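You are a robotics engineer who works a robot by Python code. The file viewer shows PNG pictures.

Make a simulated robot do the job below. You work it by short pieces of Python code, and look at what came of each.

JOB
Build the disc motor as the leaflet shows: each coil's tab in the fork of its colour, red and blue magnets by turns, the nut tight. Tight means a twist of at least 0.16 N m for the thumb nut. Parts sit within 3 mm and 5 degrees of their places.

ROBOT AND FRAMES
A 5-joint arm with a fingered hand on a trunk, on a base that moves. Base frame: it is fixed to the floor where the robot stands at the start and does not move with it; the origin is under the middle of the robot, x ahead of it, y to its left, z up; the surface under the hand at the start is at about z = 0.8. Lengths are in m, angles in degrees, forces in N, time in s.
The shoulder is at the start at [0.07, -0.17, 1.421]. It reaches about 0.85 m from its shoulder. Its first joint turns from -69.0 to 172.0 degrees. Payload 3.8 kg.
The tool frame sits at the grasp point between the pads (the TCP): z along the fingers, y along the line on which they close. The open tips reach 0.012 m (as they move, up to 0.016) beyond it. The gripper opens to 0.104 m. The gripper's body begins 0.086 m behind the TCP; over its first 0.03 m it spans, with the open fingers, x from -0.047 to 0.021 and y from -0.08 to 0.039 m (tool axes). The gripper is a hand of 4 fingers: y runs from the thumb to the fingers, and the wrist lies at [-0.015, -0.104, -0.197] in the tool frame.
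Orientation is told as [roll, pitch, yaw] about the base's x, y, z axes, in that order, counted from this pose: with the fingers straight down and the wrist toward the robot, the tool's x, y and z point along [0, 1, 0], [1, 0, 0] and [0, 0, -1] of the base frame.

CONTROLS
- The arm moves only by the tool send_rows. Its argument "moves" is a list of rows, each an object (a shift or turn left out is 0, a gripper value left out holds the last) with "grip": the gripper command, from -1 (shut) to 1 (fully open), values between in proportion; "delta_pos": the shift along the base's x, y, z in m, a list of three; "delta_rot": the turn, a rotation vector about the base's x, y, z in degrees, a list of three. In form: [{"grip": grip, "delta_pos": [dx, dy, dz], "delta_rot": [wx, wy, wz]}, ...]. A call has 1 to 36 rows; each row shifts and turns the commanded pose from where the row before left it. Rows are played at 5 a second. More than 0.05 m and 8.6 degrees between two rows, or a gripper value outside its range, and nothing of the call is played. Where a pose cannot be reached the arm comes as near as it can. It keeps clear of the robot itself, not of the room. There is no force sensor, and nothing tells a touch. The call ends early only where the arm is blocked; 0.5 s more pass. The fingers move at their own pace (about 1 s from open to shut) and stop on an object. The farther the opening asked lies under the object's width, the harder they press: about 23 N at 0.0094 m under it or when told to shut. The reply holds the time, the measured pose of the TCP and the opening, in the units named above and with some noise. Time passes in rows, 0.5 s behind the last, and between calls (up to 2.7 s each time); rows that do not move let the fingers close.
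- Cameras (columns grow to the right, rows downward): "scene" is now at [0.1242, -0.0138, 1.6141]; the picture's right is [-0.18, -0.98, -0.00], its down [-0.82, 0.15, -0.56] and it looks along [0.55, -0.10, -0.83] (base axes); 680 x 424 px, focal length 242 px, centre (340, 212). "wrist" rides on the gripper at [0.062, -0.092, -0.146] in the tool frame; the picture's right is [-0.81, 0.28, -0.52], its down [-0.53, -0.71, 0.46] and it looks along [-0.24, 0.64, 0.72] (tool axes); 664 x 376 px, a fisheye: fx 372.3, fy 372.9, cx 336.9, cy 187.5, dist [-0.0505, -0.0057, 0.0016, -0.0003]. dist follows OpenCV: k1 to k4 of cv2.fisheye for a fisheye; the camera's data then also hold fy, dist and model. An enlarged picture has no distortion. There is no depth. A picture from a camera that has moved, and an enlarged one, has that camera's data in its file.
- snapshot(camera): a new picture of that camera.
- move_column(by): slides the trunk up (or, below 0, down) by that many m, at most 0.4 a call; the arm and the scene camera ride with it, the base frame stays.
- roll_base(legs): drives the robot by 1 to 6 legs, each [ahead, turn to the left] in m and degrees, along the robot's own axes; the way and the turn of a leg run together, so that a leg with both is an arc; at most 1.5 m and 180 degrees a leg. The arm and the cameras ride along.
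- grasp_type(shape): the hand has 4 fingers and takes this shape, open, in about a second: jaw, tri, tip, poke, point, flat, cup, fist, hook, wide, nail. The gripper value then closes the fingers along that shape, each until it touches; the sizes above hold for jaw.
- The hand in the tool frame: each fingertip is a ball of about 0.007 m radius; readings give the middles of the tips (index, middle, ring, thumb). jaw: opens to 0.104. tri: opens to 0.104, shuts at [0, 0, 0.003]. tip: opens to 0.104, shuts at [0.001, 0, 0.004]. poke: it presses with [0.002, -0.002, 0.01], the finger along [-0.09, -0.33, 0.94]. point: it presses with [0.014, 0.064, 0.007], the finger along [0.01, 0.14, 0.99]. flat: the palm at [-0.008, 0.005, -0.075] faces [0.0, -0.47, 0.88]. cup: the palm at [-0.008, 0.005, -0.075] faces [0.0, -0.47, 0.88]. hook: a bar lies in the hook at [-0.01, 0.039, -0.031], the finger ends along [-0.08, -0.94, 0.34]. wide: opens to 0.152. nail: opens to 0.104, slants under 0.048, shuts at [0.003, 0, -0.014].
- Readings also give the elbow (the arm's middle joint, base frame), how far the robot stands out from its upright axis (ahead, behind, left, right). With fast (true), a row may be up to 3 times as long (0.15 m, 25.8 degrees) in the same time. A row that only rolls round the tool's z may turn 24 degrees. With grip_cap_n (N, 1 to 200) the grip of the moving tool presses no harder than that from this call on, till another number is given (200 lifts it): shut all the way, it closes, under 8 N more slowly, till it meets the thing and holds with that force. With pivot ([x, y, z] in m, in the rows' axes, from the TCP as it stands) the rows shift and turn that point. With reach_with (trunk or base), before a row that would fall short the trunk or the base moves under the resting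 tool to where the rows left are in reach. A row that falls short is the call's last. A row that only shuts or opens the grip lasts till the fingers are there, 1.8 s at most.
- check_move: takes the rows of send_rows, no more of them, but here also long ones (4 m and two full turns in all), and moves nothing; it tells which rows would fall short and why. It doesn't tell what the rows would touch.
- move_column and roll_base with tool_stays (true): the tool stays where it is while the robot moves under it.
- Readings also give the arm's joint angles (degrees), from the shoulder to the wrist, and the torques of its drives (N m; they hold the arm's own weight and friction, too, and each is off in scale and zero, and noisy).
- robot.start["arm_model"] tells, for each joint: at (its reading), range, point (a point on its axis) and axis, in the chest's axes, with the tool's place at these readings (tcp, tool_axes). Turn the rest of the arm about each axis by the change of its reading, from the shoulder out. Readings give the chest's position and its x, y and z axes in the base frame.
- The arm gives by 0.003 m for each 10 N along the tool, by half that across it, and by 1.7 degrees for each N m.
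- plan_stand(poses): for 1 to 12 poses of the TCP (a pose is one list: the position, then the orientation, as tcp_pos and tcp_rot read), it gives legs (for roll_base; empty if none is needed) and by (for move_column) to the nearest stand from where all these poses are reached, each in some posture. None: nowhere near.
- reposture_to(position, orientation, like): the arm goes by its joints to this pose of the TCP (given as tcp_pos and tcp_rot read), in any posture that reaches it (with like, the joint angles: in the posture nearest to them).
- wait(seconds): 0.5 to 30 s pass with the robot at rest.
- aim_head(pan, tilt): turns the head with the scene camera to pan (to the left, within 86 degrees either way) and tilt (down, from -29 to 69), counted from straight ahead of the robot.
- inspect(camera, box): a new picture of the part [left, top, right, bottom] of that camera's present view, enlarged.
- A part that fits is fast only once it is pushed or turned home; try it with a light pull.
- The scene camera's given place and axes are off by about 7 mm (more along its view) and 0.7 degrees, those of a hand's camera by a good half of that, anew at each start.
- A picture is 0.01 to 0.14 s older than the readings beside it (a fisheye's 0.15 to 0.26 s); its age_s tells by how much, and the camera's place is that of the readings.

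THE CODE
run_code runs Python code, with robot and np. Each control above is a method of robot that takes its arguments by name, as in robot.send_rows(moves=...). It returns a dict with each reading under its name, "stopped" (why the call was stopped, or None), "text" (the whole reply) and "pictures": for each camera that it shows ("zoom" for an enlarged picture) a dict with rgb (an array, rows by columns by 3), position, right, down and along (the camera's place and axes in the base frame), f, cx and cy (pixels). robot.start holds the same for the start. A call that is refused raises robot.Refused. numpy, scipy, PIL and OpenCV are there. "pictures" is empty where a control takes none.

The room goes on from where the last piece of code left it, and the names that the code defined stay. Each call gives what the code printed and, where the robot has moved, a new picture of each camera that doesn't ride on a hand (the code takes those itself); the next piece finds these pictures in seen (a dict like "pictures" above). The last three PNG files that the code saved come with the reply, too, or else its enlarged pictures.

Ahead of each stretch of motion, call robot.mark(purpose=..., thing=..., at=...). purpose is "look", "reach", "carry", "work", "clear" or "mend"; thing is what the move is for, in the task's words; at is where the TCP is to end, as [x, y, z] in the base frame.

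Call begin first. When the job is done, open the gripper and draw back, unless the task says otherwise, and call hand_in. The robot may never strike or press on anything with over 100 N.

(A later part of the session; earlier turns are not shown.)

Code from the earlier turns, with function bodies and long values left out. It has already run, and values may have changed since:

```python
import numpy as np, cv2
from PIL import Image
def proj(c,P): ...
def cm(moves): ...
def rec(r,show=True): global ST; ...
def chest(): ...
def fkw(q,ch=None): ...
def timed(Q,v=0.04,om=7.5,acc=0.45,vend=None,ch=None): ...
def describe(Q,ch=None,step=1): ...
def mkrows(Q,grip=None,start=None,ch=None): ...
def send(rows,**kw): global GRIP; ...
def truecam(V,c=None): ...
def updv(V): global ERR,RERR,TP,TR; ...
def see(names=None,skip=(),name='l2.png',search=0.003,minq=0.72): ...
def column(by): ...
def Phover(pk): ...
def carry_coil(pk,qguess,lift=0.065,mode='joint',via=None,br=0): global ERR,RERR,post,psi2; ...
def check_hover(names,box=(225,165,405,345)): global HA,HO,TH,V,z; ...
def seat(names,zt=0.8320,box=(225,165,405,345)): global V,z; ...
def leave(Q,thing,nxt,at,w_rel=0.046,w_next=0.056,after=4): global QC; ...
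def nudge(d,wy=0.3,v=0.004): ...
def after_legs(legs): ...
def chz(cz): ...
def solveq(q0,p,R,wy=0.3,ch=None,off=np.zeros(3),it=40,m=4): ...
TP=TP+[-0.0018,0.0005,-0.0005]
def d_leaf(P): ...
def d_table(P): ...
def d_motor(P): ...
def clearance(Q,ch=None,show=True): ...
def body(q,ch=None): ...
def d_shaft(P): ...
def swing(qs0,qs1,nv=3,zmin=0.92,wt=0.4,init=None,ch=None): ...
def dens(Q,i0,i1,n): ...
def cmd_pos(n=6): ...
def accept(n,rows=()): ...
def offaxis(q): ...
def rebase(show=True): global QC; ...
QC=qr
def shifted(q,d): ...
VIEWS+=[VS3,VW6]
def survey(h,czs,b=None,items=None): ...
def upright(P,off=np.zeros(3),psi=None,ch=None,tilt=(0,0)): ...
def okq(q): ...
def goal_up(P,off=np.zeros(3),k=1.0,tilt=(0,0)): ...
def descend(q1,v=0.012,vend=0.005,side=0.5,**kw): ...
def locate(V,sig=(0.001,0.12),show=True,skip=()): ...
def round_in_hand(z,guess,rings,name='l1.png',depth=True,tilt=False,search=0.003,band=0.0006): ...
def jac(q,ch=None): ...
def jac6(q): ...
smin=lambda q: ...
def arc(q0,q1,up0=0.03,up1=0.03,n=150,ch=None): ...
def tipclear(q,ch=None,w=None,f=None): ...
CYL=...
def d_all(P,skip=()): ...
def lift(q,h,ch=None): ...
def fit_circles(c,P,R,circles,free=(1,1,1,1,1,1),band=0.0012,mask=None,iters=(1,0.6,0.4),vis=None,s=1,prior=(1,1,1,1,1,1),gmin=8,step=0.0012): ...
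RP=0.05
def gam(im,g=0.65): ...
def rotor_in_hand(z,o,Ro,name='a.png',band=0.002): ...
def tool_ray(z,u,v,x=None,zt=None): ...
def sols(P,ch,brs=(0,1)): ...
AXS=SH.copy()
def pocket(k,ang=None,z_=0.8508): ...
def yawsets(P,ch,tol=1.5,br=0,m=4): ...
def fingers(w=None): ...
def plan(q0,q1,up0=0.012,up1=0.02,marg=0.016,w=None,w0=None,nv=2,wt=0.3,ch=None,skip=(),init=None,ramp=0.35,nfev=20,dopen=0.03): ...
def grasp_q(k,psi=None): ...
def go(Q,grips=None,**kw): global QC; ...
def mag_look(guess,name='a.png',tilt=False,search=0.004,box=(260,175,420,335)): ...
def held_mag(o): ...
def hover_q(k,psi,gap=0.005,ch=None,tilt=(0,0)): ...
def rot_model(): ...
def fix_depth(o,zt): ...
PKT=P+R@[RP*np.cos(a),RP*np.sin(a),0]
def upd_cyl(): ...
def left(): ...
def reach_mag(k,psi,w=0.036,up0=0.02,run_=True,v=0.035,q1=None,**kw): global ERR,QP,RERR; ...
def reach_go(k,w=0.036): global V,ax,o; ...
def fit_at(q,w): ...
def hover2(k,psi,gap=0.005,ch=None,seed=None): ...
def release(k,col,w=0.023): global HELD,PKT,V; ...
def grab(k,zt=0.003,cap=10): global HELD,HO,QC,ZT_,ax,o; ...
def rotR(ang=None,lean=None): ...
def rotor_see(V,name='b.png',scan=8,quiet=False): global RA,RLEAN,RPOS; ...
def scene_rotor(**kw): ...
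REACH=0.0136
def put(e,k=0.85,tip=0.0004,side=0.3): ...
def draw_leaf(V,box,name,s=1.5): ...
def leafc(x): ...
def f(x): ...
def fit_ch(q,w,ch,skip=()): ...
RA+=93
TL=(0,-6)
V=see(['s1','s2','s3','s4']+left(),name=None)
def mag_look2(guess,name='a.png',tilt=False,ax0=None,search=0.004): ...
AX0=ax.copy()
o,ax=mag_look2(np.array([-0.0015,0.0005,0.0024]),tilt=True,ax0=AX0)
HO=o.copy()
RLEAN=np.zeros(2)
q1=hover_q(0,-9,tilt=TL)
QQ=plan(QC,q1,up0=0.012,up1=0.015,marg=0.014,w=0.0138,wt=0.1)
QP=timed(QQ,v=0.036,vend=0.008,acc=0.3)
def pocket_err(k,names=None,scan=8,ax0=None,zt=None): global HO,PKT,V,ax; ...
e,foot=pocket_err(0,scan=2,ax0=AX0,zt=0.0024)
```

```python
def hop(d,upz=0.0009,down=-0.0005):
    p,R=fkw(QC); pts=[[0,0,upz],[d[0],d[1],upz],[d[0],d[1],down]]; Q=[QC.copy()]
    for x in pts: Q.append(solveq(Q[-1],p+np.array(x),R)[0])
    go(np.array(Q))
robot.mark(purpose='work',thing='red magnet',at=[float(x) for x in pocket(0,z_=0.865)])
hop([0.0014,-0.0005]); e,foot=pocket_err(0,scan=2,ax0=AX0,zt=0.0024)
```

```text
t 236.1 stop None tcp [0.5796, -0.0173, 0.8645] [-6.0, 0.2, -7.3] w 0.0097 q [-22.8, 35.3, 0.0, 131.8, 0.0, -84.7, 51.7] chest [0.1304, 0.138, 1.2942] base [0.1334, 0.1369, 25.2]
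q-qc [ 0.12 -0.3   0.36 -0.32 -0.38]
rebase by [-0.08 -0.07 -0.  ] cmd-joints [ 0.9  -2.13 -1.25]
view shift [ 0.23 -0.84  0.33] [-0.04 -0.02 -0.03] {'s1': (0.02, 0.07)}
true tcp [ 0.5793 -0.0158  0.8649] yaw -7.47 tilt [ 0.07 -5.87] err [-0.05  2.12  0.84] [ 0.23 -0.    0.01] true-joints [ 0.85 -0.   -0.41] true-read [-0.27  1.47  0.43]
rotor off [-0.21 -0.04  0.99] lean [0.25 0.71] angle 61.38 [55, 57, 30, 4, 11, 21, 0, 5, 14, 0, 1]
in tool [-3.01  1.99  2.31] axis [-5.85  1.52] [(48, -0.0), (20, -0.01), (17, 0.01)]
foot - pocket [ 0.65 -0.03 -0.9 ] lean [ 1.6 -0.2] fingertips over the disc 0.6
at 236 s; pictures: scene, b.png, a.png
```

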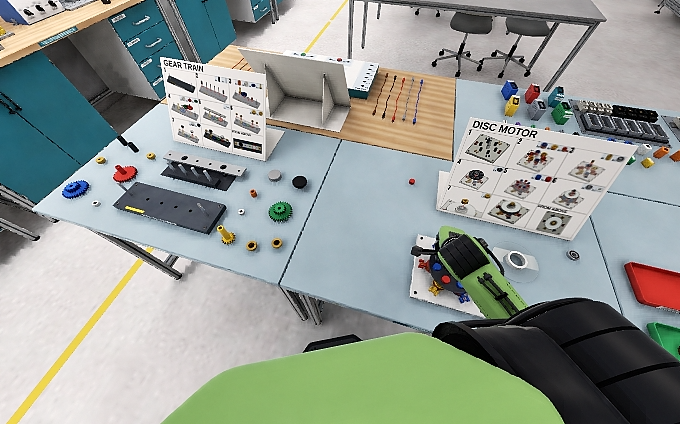

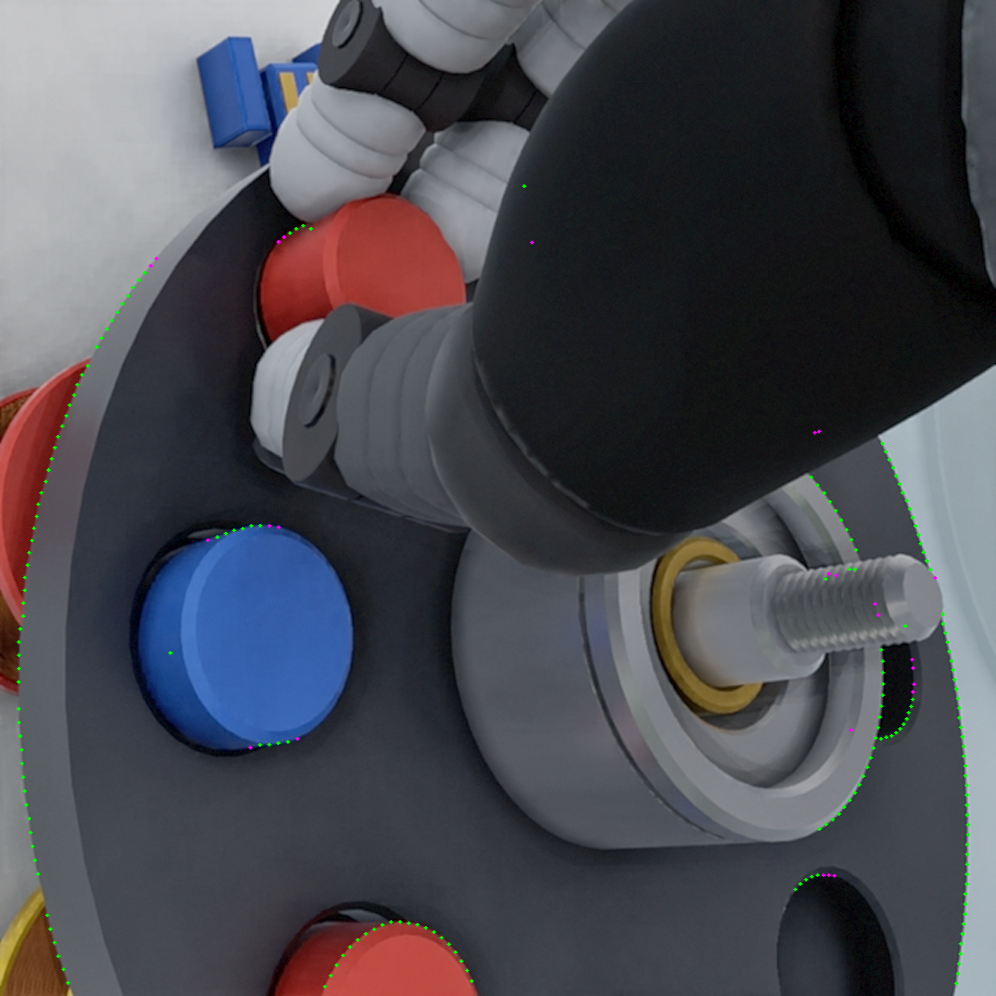

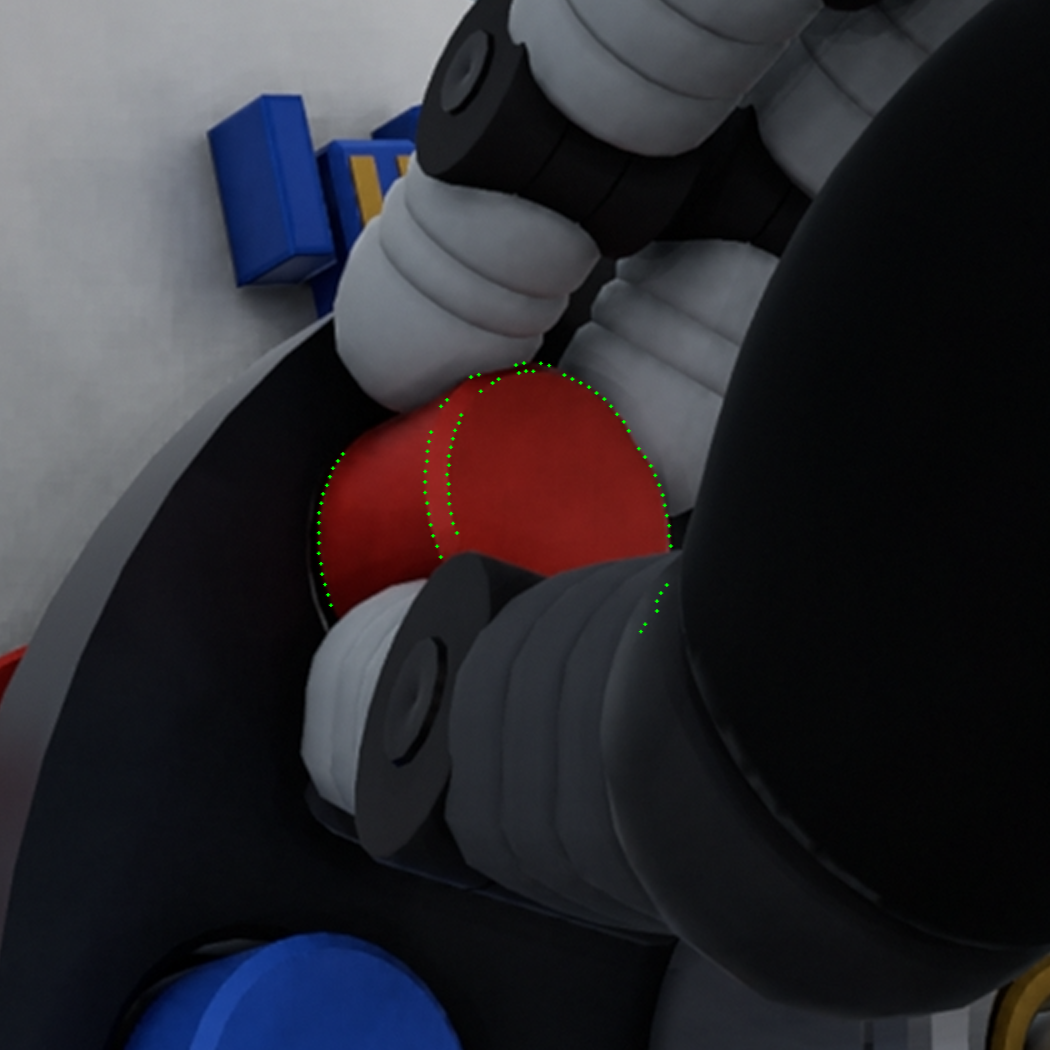

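```python
release(0,'red',w=0.021)
```

```text
t 237.6 stop None tcp [0.5794, -0.0173, 0.8644] [-5.9, 0.3, -7.3] w 0.0229 q [-22.8, 35.3, 0.0, 131.9, 0.0, -84.7, 51.7] chest [0.1304, 0.138, 1.2942] base [0.1334, 0.1369, 25.2]
view shift [-0.42 -0.48 -0.29] [-0.02  0.03 -0.02] {'s1': (0.02, 0.08)}
true tcp [ 0.5784 -0.0154  0.8642] yaw -7.47 tilt [ 0.13 -5.84] err [-0.97  2.56  0.07] [0.27 0.06 0.  ] true-joints [-0.09 -0.01 -1.7 ] true-read [-0.98  1.9  -0.23]
rotor off [-0.23  0.43  1.5 ] lean [0.33 1.78] angle 61.23 [65, 49, 26, 49, 8, 6, 0, 16, 3, 1, 0]
0.007 [-0.03  0.2   7.  ] 10.01 0.77
0.009 [-1.15  1.43  9.  ] 9.88 0.79
at 238 s; pictures: scene, b.png, a.png
```

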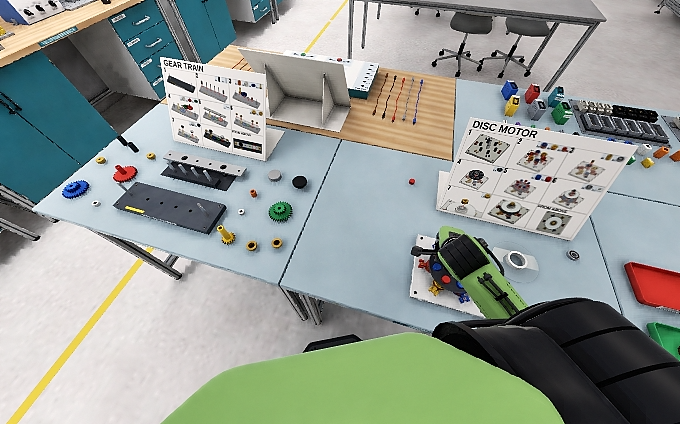

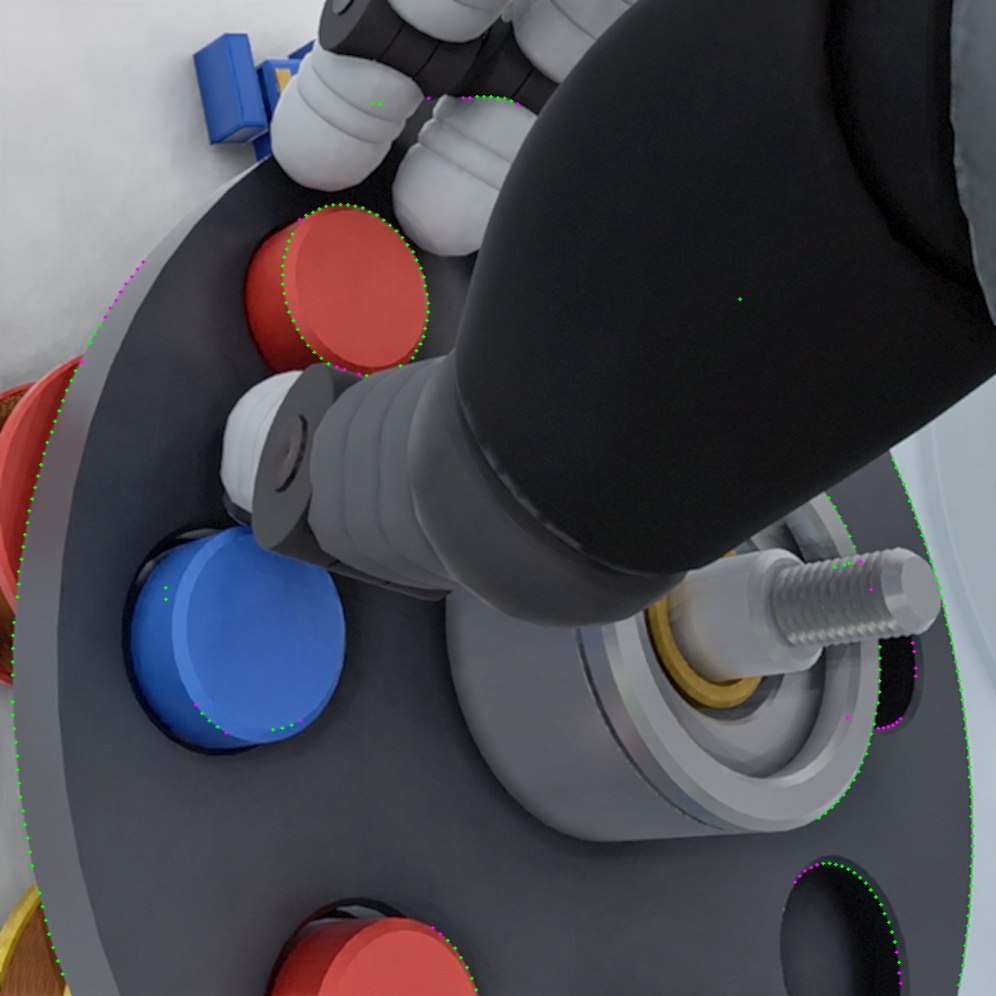

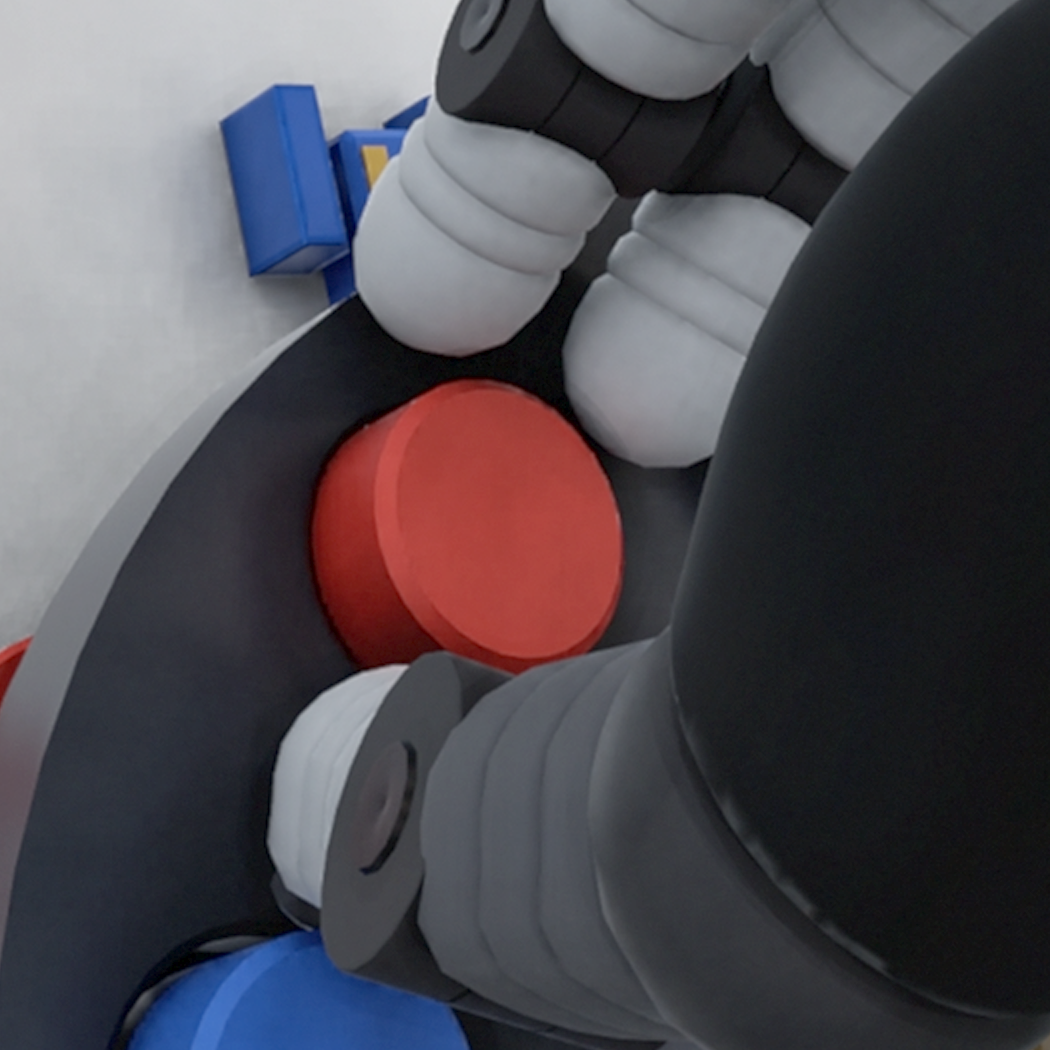

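```python
RPOS=np.r_[AXS[:2],0.8508]; RLEAN=np.zeros(2); ZG=0.8141
reach_mag('mR1',-6,run_=False,up0=0.025,v=0.04); print(cm(mkrows(QP))); clearance(QP)
for cz in (1.294,1.32,1.34,1.37,1.40,1.43,1.455):
    ch=chz(cz); P=pocket(4,z_=0.868); print(cz,yawsets(P,ch,1.0),[(y,q.round(0).tolist(),round(float(smin(q)),2),float(fit_ch(lift(q,-0.003,ch),0.021,ch).min())) for br,y,q in sols(P,ch)])
```

```text
costs [np.float64(0.177), np.float64(0.177), np.float64(0.177)]
clear mm [-1  8 11 23 47 48 45 39 39 41 24 16  9  7] min inner 9.5 max tilt 6.1 body [0.035 0.072 0.046]
0 [ 0.579 -0.018  0.864] yaw -7.5 [ 0.  -6.1] [-23.  36. 131. -84.  52.]
2 [ 0.606 -0.008  0.88 ] yaw -10.8 [-1.3 -4.6] [-17.  34. 130. -88.  52.]
4 [0.676 0.02  0.875] yaw -12.6 [-2.3 -0.8] [ -4.  28. 118. -85.  47.]
6 [0.747 0.045 0.866] yaw -11.8 [-1.9  0.6] [  8.  24. 102. -79.  40.]
8 [0.814 0.061 0.854] yaw -9.7 [-1.   0.3] [ 20.  21.  83. -72.  33.]
10 [0.859 0.07  0.839] yaw -7.7 [-0.3  0. ] [ 29.  19.  67. -63.  28.]
12 [0.877 0.073 0.823] yaw -6.5 [-0. -0.] [ 34.  18.  56. -57.  26.]
14 [0.879 0.073 0.814] yaw -6.1 [0. 0.] [ 34.  18.  53. -55.  25.]
every row is in reach
clearance {'leaflet': (0.035, 8, 18), 'table': (0.069, 14, 23), 'motor': (0.046, 0, 23)}
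1.294 [[-24, -22]] []
1.32 [[-54, -26]] []
1.34 [] []
1.37 [[42, 46]] [(44, [-58.0, 73.0, 108.0, -6.0, 58.0], 0.4, -10.0)]
1.4 [[10, 16]] [(13, [-48.0, 53.0, 110.0, -29.0, 63.0], 0.32, -1.0)]
1.43 [[4, 8]] [(6, [-43.0, 44.0, 106.0, -32.0, 58.0], 0.37, 2.0)]
1.455 [[-120, -118], [2, 6]] [(-118, [-7.0, 23.0, 87.0, -109.0, 140.0], 0.48, -5.0), (5, [-39.0, 39.0, 100.0, -30.0, 54.0], 0.42, 3.0)]
at 238 s; pictures: scene
```

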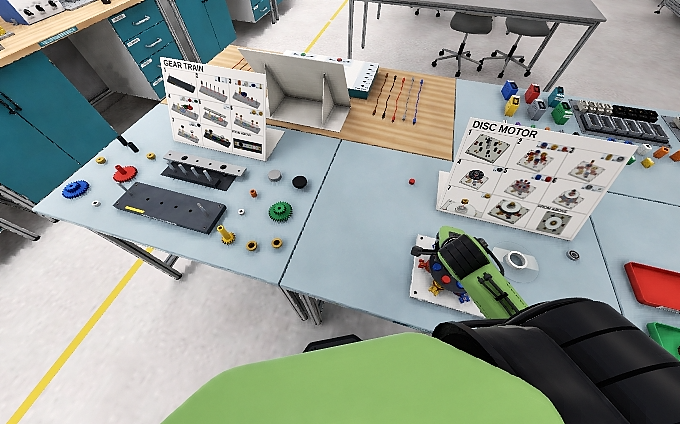

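```python
reach_go('mR1')
```

```text
t 240.9 stop None tcp [0.8792, 0.0736, 0.8135] [0.3, -0.2, -6.2] w 0.0344 q [34.2, 18.1, 0.0, 53.4, 0.0, -54.6, 25.7] chest [0.1305, 0.1381, 1.2942] base [0.1334, 0.1369, 25.2]
q-qc [-0.16 -0.09  0.23  0.07  0.34]
rebase by [-0.2  -0.14 -0.1 ] cmd-joints [ 0.24 -1.58  0.16]
view shift [ 0.11 -0.16 -0.01] [-0.01 -0.   -0.  ] {'mR1': (0.0, 0.01)}
true tcp [0.8799 0.0744 0.8131] yaw -6.22 tilt [-0.11  0.44] err [ 0.98  1.25 -0.57] [ 0.25 -0.    0.06] true-joints [ 1.22 -0.33 -0.41] true-read [ 0.66  0.82 -0.4 ]
in tool [-0.16 -1.43  2.09] axis [-0. -0.] r 9.92 [(90, 0.02), (51, 0.02), (33, -0.05)]
map says [-0.19 -1.45  2.07]
at 241 s; pictures: scene, a.png
```

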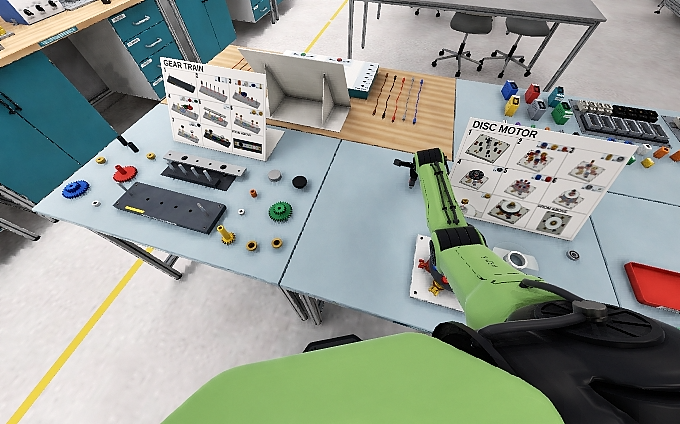

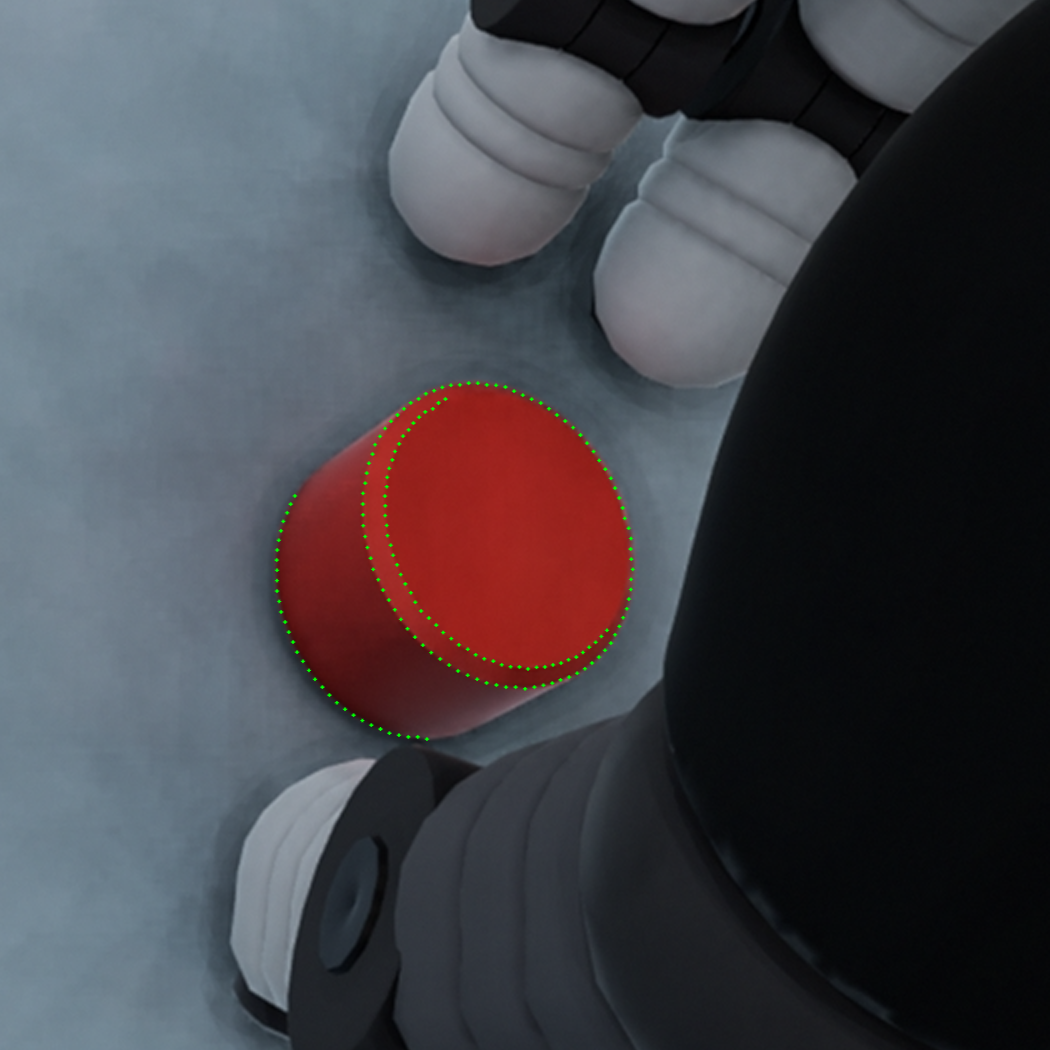

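```python
grab('mR1',zt=0.0031); assert ST['gripper_width']>0.008
robot.mark(purpose='carry',thing='red magnet',at=[float(x) for x in pocket(4,z_=0.865)])
column(1.455-chest()[0][2]); rebase(); o,ax=mag_look(HO,tilt=True); HO=o.copy(); HELD=held_mag(HO)
scene_rotor(scan=2); RPOS=np.r_[AXS[:2],0.8508]; upd_cyl()
ERR=np.array([-0.001,0.0019,0.0004]); RERR=np.eye(3)
q1=hover2(4,2.5); print(fit_at(lift(q1,-0.006),0.021))
QQ=plan(QC,q1,up0=0.0001,up1=0.02,marg=0.015,w=0.0138); QP=timed(QQ,v=0.04,vend=0.008); describe(QP,step=2); print(cm(mkrows(QP))); clearance(QP)
```

```text
t 242.4 stop None tcp [0.8786, 0.0744, 0.8146] [0.3, -0.2, -6.2] w 0.0138 q [33.9, 18.2, 0.0, 54.4, 0.0, -55.2, 25.8] chest [0.1304, 0.1381, 1.2942] base [0.1334, 0.1369, 25.2]
rebase by [ 0.14  0.04 -0.01] cmd-joints [ 0.76 -1.21 -1.59]
no features
true tcp [0.8784 0.0738 0.8147] yaw -6.15 tilt [-0.17  0.37] err [-0.55  0.58  0.02] [0.16 0.06 0.13] true-joints [ 0.22 -0.63 -1.57] true-read [-0.23 -0.61  0.08]
in tool [-0.14  0.29  3.38] axis [ 0.34 -0.32] r 9.99 [(64, -0.0), (29, -0.0), (20, 0.01)]
depth by the map 3.68 [[0.0095, 0.0153, 0.0044], [-0.0087, 0.0138, 0.0049], [-0.0256, -0.0068, -0.0554], [0.0006, -0.0138, 0.0033]]
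t 244.8 stop None tcp [0.8785, 0.0736, 0.9729] [0.3, -0.1, -6.2] w 0.0117 q [34.0, 18.1, 0.0, 54.1, 0.0, -55.0, 25.7] chest [0.1314, 0.1371, 1.4525] base [0.1334, 0.1369, 25.2]
q-qc [-0.07 -0.15  0.36 -0.29 -0.04]
rebase by [-1.13  0.57  2.61] cmd-joints [-0.36 -1.62  1.94]
in tool [-0.31  2.45  3.15] axis [ 1.31 -0.38] r 10.01 [(45, 0.01), (24, 0.0), (20, 0.0)]
view shift [ 0.14  0.43 -0.3 ] [-0.   -0.02  0.  ] {'s1': (0.27, -0.05), 's2': (2.99, -0.13), 's3': (0.17, 0.01), 'bR': (0.33, -0.05)}
rotor off [-1.13 -0.16  2.36] lean [-0.3  -0.02] angle 61.60 [72, 76, 24, 11, 12, 54, 13, 33, 5, 5, 45]
hover [-40.  40. 102. -32.  57.] [-0.   0.   0.  -0.6 -0.6 -0. ]
[ 6.4  3.4  6.1 13.9 23.9 23.9 21.4 22.7 26.8 39.3 13.  15.9 21.6 39.9
 63.2]
costs [np.float64(0.25), np.float64(0.25), np.float64(0.25)]
clear mm [58 55 40 20 17 35 58 60 37 24 16 15 14  7] min inner 14.8 max tilt 5.3 body [0.035 0.13  0.039]
0 [0.879 0.073 0.975] yaw -6.2 [-0.2  0.2] [ 34.  18.  55. -56.  26.]
2 [0.853 0.05  0.96 ] yaw -8.5 [-1.8  0.6] [ 26.  20.  63. -56.  30.]
4 [0.796 0.005 0.934] yaw -11.6 [-3.4  0.7] [ 12.  24.  77. -55.  39.]
6 [ 0.739 -0.042  0.912] yaw -13.9 [-3.  -0.9] [ -0.  29.  85. -55.  47.]
8 [ 0.683 -0.091  0.893] yaw -14.8 [-1.9 -3.6] [-12.  33.  90. -53.  53.]
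10 [ 0.617 -0.128  0.883] yaw -10.6 [-0.8 -5.1] [-25.  39.  96. -48.  58.]
12 [ 0.565 -0.122  0.883] yaw -2.9 [ 0.4 -2.7] [-36.  42. 102. -40.  60.]
14 [ 0.541 -0.113  0.881] yaw 1.1 [ 0.8 -0.6] [-40.  42. 103. -35.  59.]
16 [ 0.531 -0.109  0.874] yaw 2.5 [0.8 0.3] [-40.  40. 103. -33.  57.]
17 [ 0.531 -0.108  0.872] yaw 2.5 [0.8 0.3] [-40.  40. 102. -32.  57.]
every row is in reach
clearance {'leaflet': (0.036, 2, 18), 'table': (0.127, 17, 23), 'motor': (0.036, 17, 16)}
at 245 s; pictures: scene, a.png, b.png
```

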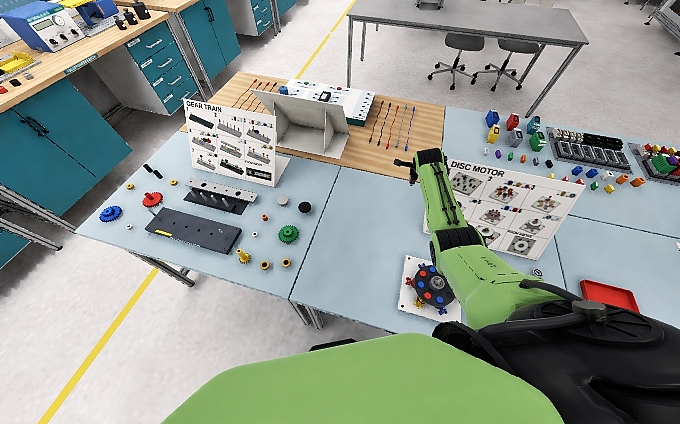

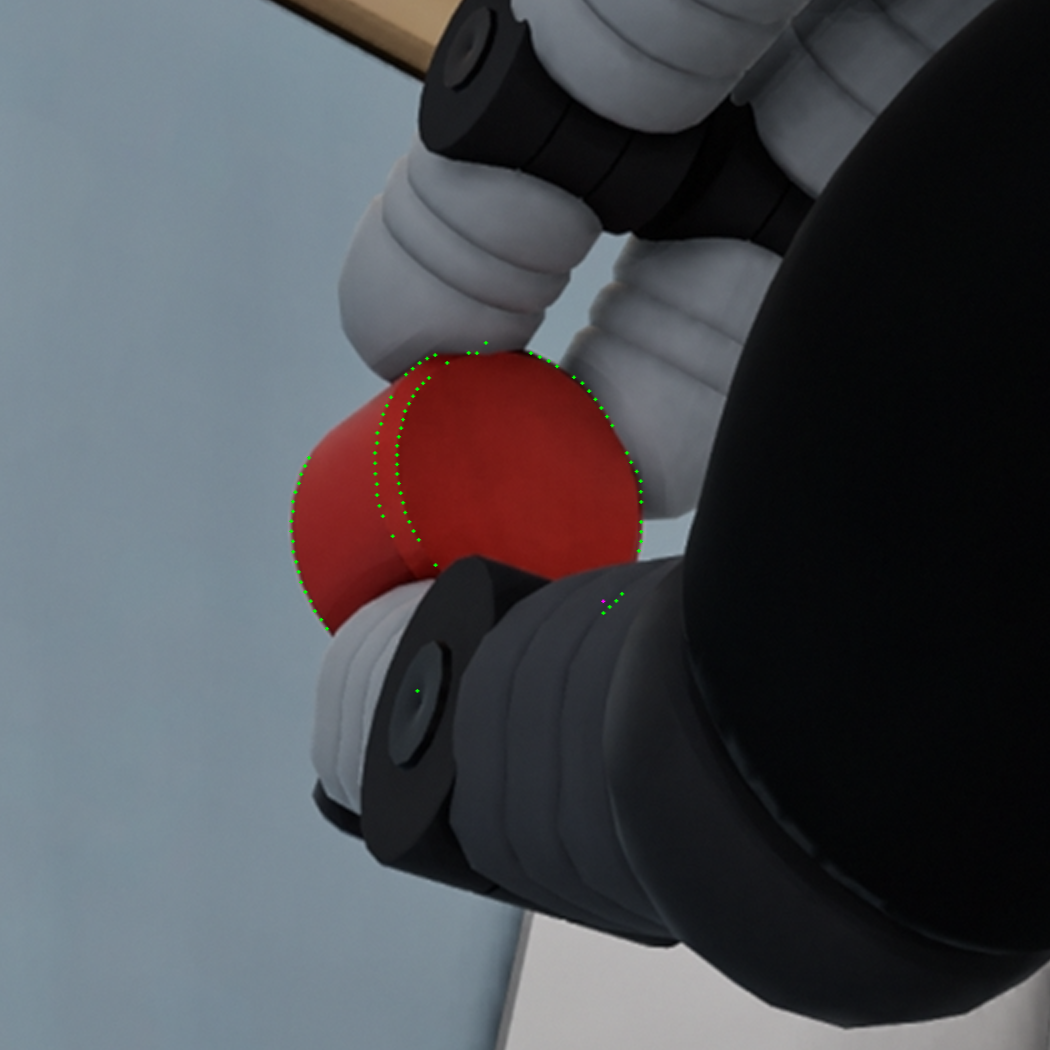

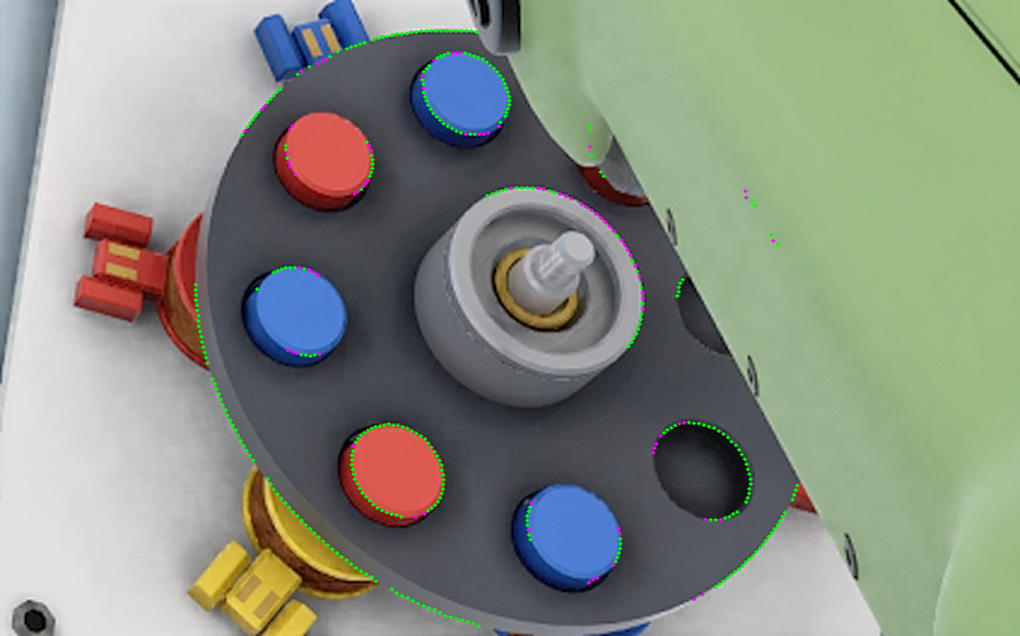

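```python
go(QP); e,foot=pocket_err(4,scan=2,zt=0.003)
```

```text
t 249.4 stop None tcp [0.5297, -0.1097, 0.8724] [0.3, 1.1, 2.3] w 0.0128 q [-40.2, 40.0, 0.0, 102.3, 0.0, -32.7, 57.1] chest [0.131, 0.1369, 1.4526] base [0.1334, 0.1369, 25.2]
q-qc [-0.11 -0.06  0.11 -0.21  0.05]
rebase by [ 0.05  0.11 -0.02] cmd-joints [1.47 0.27 0.28]
view shift [-0.45  0.47  0.25] [ 0.03  0.02 -0.01] {'s1': (0.02, 0.05), 's3': (0.03, 0.08)}
true tcp [ 0.5287 -0.1079  0.8716] yaw 2.36 tilt [1.03 0.33] err [-1.89  0.47 -0.19] [0.08 0.15 0.01] true-joints [-0.42  0.74  0.09] true-read [-0.96  1.75 -0.84]
rotor off [-0.31 -0.99  0.73] lean [-0.37 -0.  ] angle 61.28 [135, 68, 40, 29, 16, 35, 14, 5, 6, 39, 20]
in tool [0.09 1.97 2.36] axis [0.59 0.92] [(51, 0.01), (18, 0.01), (20, 0.0)]
foot - pocket [-1.44 -0.4   4.65] lean [1.9 0.3] fingertips over the disc 6.9
at 249 s; pictures: scene, b.png, a.png
```

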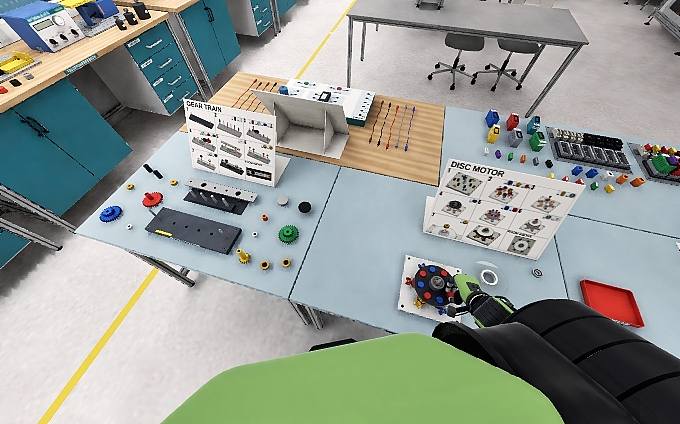

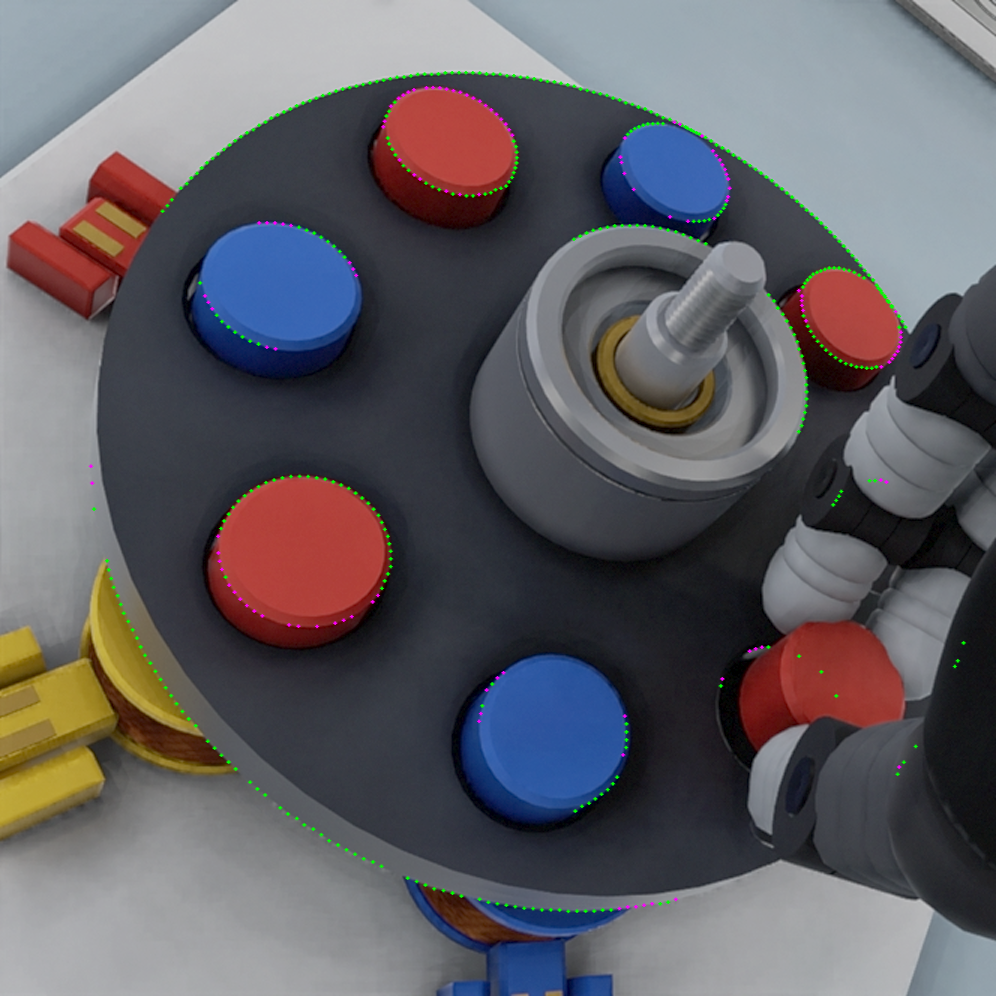

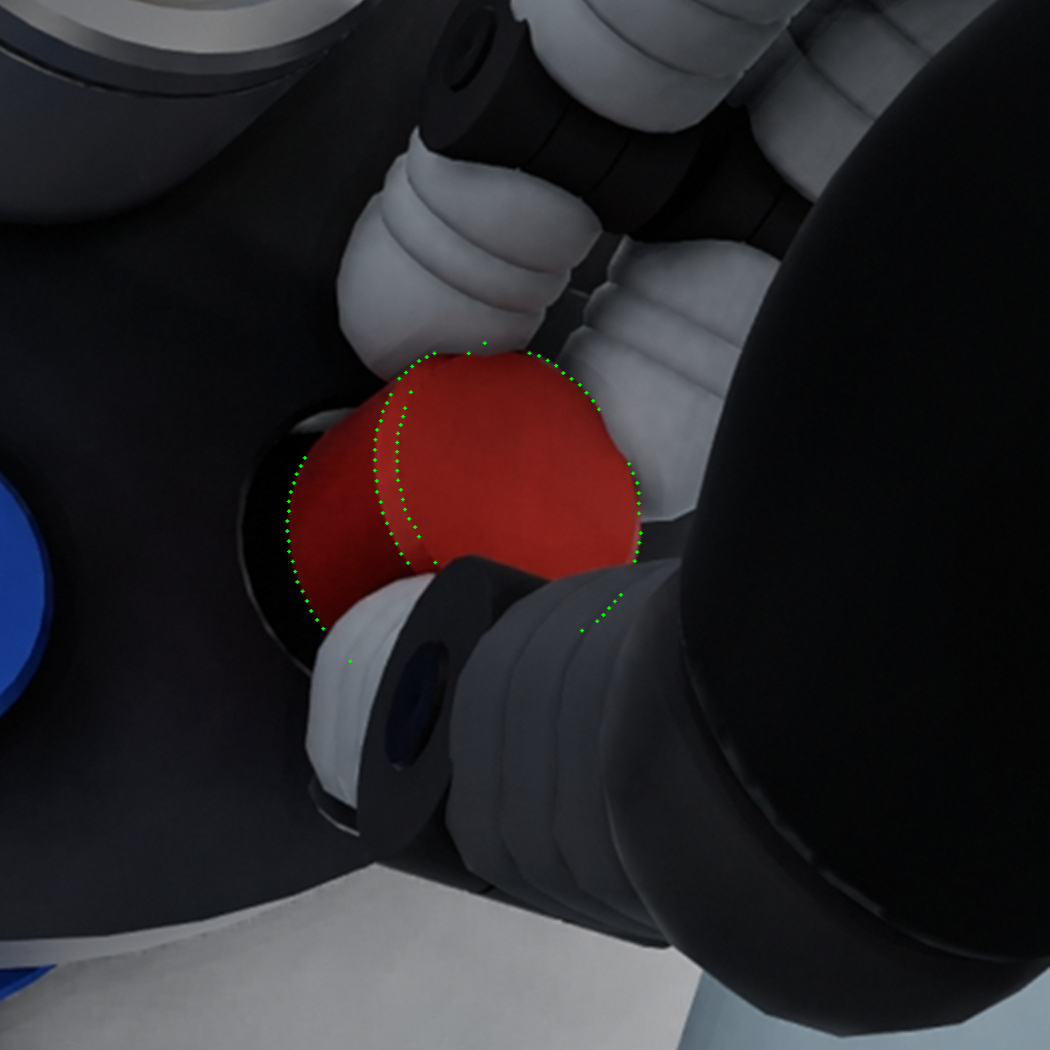

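```python
put(e,k=0.7,tip=0.0004); e,foot=pocket_err(4,scan=2,zt=0.003)
if np.hypot(*e[:2])<0.0007 and e[2]<-0.0004 and np.hypot(*RLEAN)<1.5: release(4,'red',w=0.021)
```

```text
shift [ 1.01  0.28 -6.46] [ 0. -0. -0.  0.  0.  0.]
t 250.7 stop None tcp [0.5304, -0.1079, 0.8648] [0.2, 0.8, 2.3] w 0.0127 q [-39.1, 38.6, 0.0, 100.6, 0.0, -31.8, 55.5] chest [0.1309, 0.137, 1.4526] base [0.1334, 0.1369, 25.2]
q-qc [-0.14 -0.13 -0.2   0.59 -0.55]
rebase by [ 0.28 -0.1  -0.06] cmd-joints [ 1.74 -0.24  1.08]
[-0.18, 5.71, -0.68, 3.35, 0.08, 0.48, -0.06]
view shift [-0.47  0.27 -0.03] [ 0.01  0.05 -0.06] {'s1': (0.04, 0.04), 's3': (0.05, 0.08)}
true tcp [ 0.53   -0.1072  0.8649] yaw 2.32 tilt [0.84 0.38] err [-1.86  0.98 -0.32] [ 0.2   0.12 -0.04] true-joints [-0.11  0.74  0.77] true-read [-0.42  0.72  0.13]
rotor off [-0.33 -1.03  0.63] lean [-0.37  0.03] angle 61.36 [128, 68, 36, 25, 18, 36, 14, 6, 3, 41, 26]
in tool [0.01 2.1  2.8 ] axis [ 0.76 -1.01] [(49, -0.01), (15, 0.02), (18, -0.01)]
foot - pocket [ 0.27  0.44 -2.18] lean [-0.2  0.4] fingertips over the disc 0.3
t 251.7 stop None tcp [0.5304, -0.108, 0.8649] [0.2, 0.9, 2.3] w 0.0212 q [-39.1, 38.6, 0.0, 100.6, 0.0, -31.8, 55.6] chest [0.1309, 0.1371, 1.4526] base [0.1334, 0.1369, 25.2]
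view shift [-0.52  0.13 -0.54] [-0.    0.07 -0.03] {'s1': (0.03, 0.05), 's3': (0.03, 0.08)}
true tcp [ 0.5298 -0.1074  0.8644] yaw 2.32 tilt [0.87 0.34] err [-2.    0.71 -0.87] [ 0.16  0.16 -0.03] true-joints [-0.27  0.41  0.19] true-read [-0.55  0.59 -0.49]
rotor off [-0.34 -1.06  0.63] lean [-0.51 -0.07] angle 61.16 [128, 63, 34, 31, 20, 34, 12, 43, 3, 39, 22]
0.007 [-0.05  0.07  7.  ] 9.97 0.79
0.009 [-1.26  0.81  9.  ] 9.83 0.8
at 252 s; pictures: scene, b.png, a.png
```

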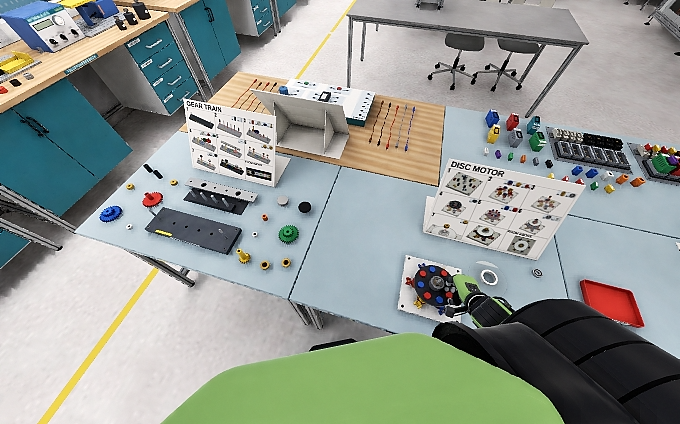

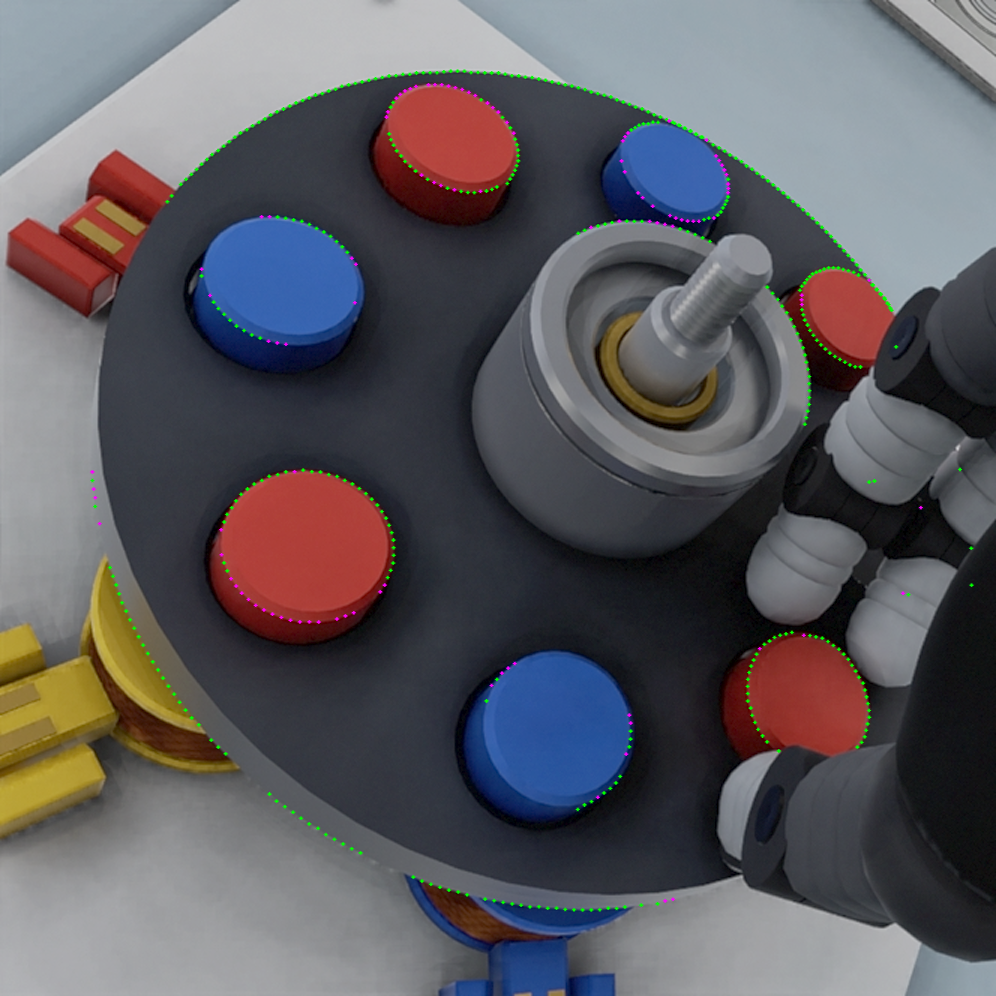

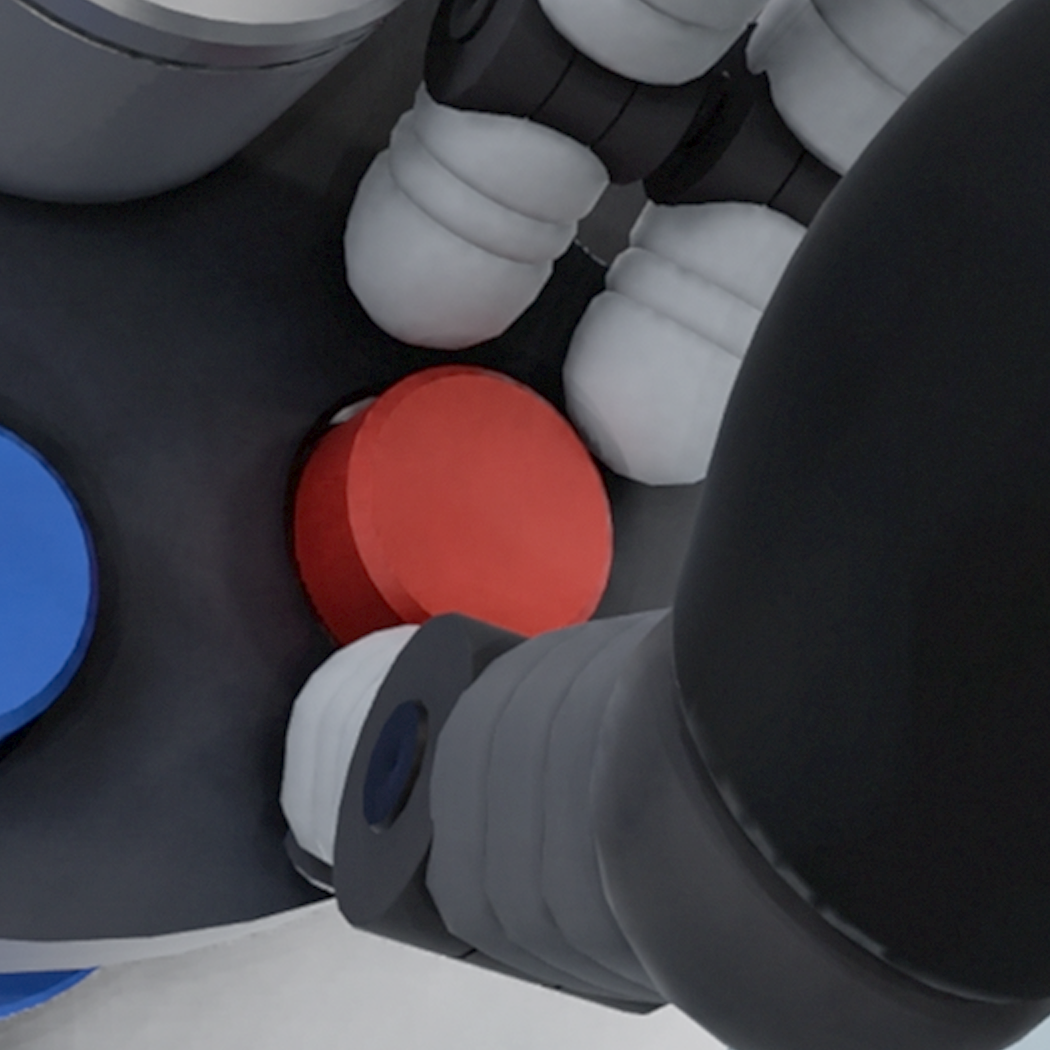

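```python
sp=robot.start['pictures']['scene']; Image.fromarray(sp['rgb']).resize((1360,848),Image.LANCZOS).save('a.png')
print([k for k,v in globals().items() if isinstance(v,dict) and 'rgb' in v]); print([(v.cam,np.round(v.base['position'],2).tolist()) if hasattr(v,'cam') else type(v) for v in VIEWS])
print(proj(sp,np.array([0.95,-0.484,0.811])))
s=robot.snapshot(camera='wrist'); Image.fromarray(s['pictures']['wrist']['rgb']).resize((1328,752)).save('b.png')
```

```text
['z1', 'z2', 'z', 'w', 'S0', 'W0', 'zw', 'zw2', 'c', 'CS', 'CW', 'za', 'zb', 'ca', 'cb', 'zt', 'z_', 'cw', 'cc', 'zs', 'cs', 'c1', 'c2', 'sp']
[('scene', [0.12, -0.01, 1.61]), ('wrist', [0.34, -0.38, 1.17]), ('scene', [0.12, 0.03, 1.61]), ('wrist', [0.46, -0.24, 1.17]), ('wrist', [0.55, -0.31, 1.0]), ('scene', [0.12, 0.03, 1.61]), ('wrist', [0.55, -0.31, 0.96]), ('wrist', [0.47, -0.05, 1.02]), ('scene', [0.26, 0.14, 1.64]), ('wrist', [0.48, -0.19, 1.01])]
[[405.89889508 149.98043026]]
at 252 s; pictures: a.png, b.png
```

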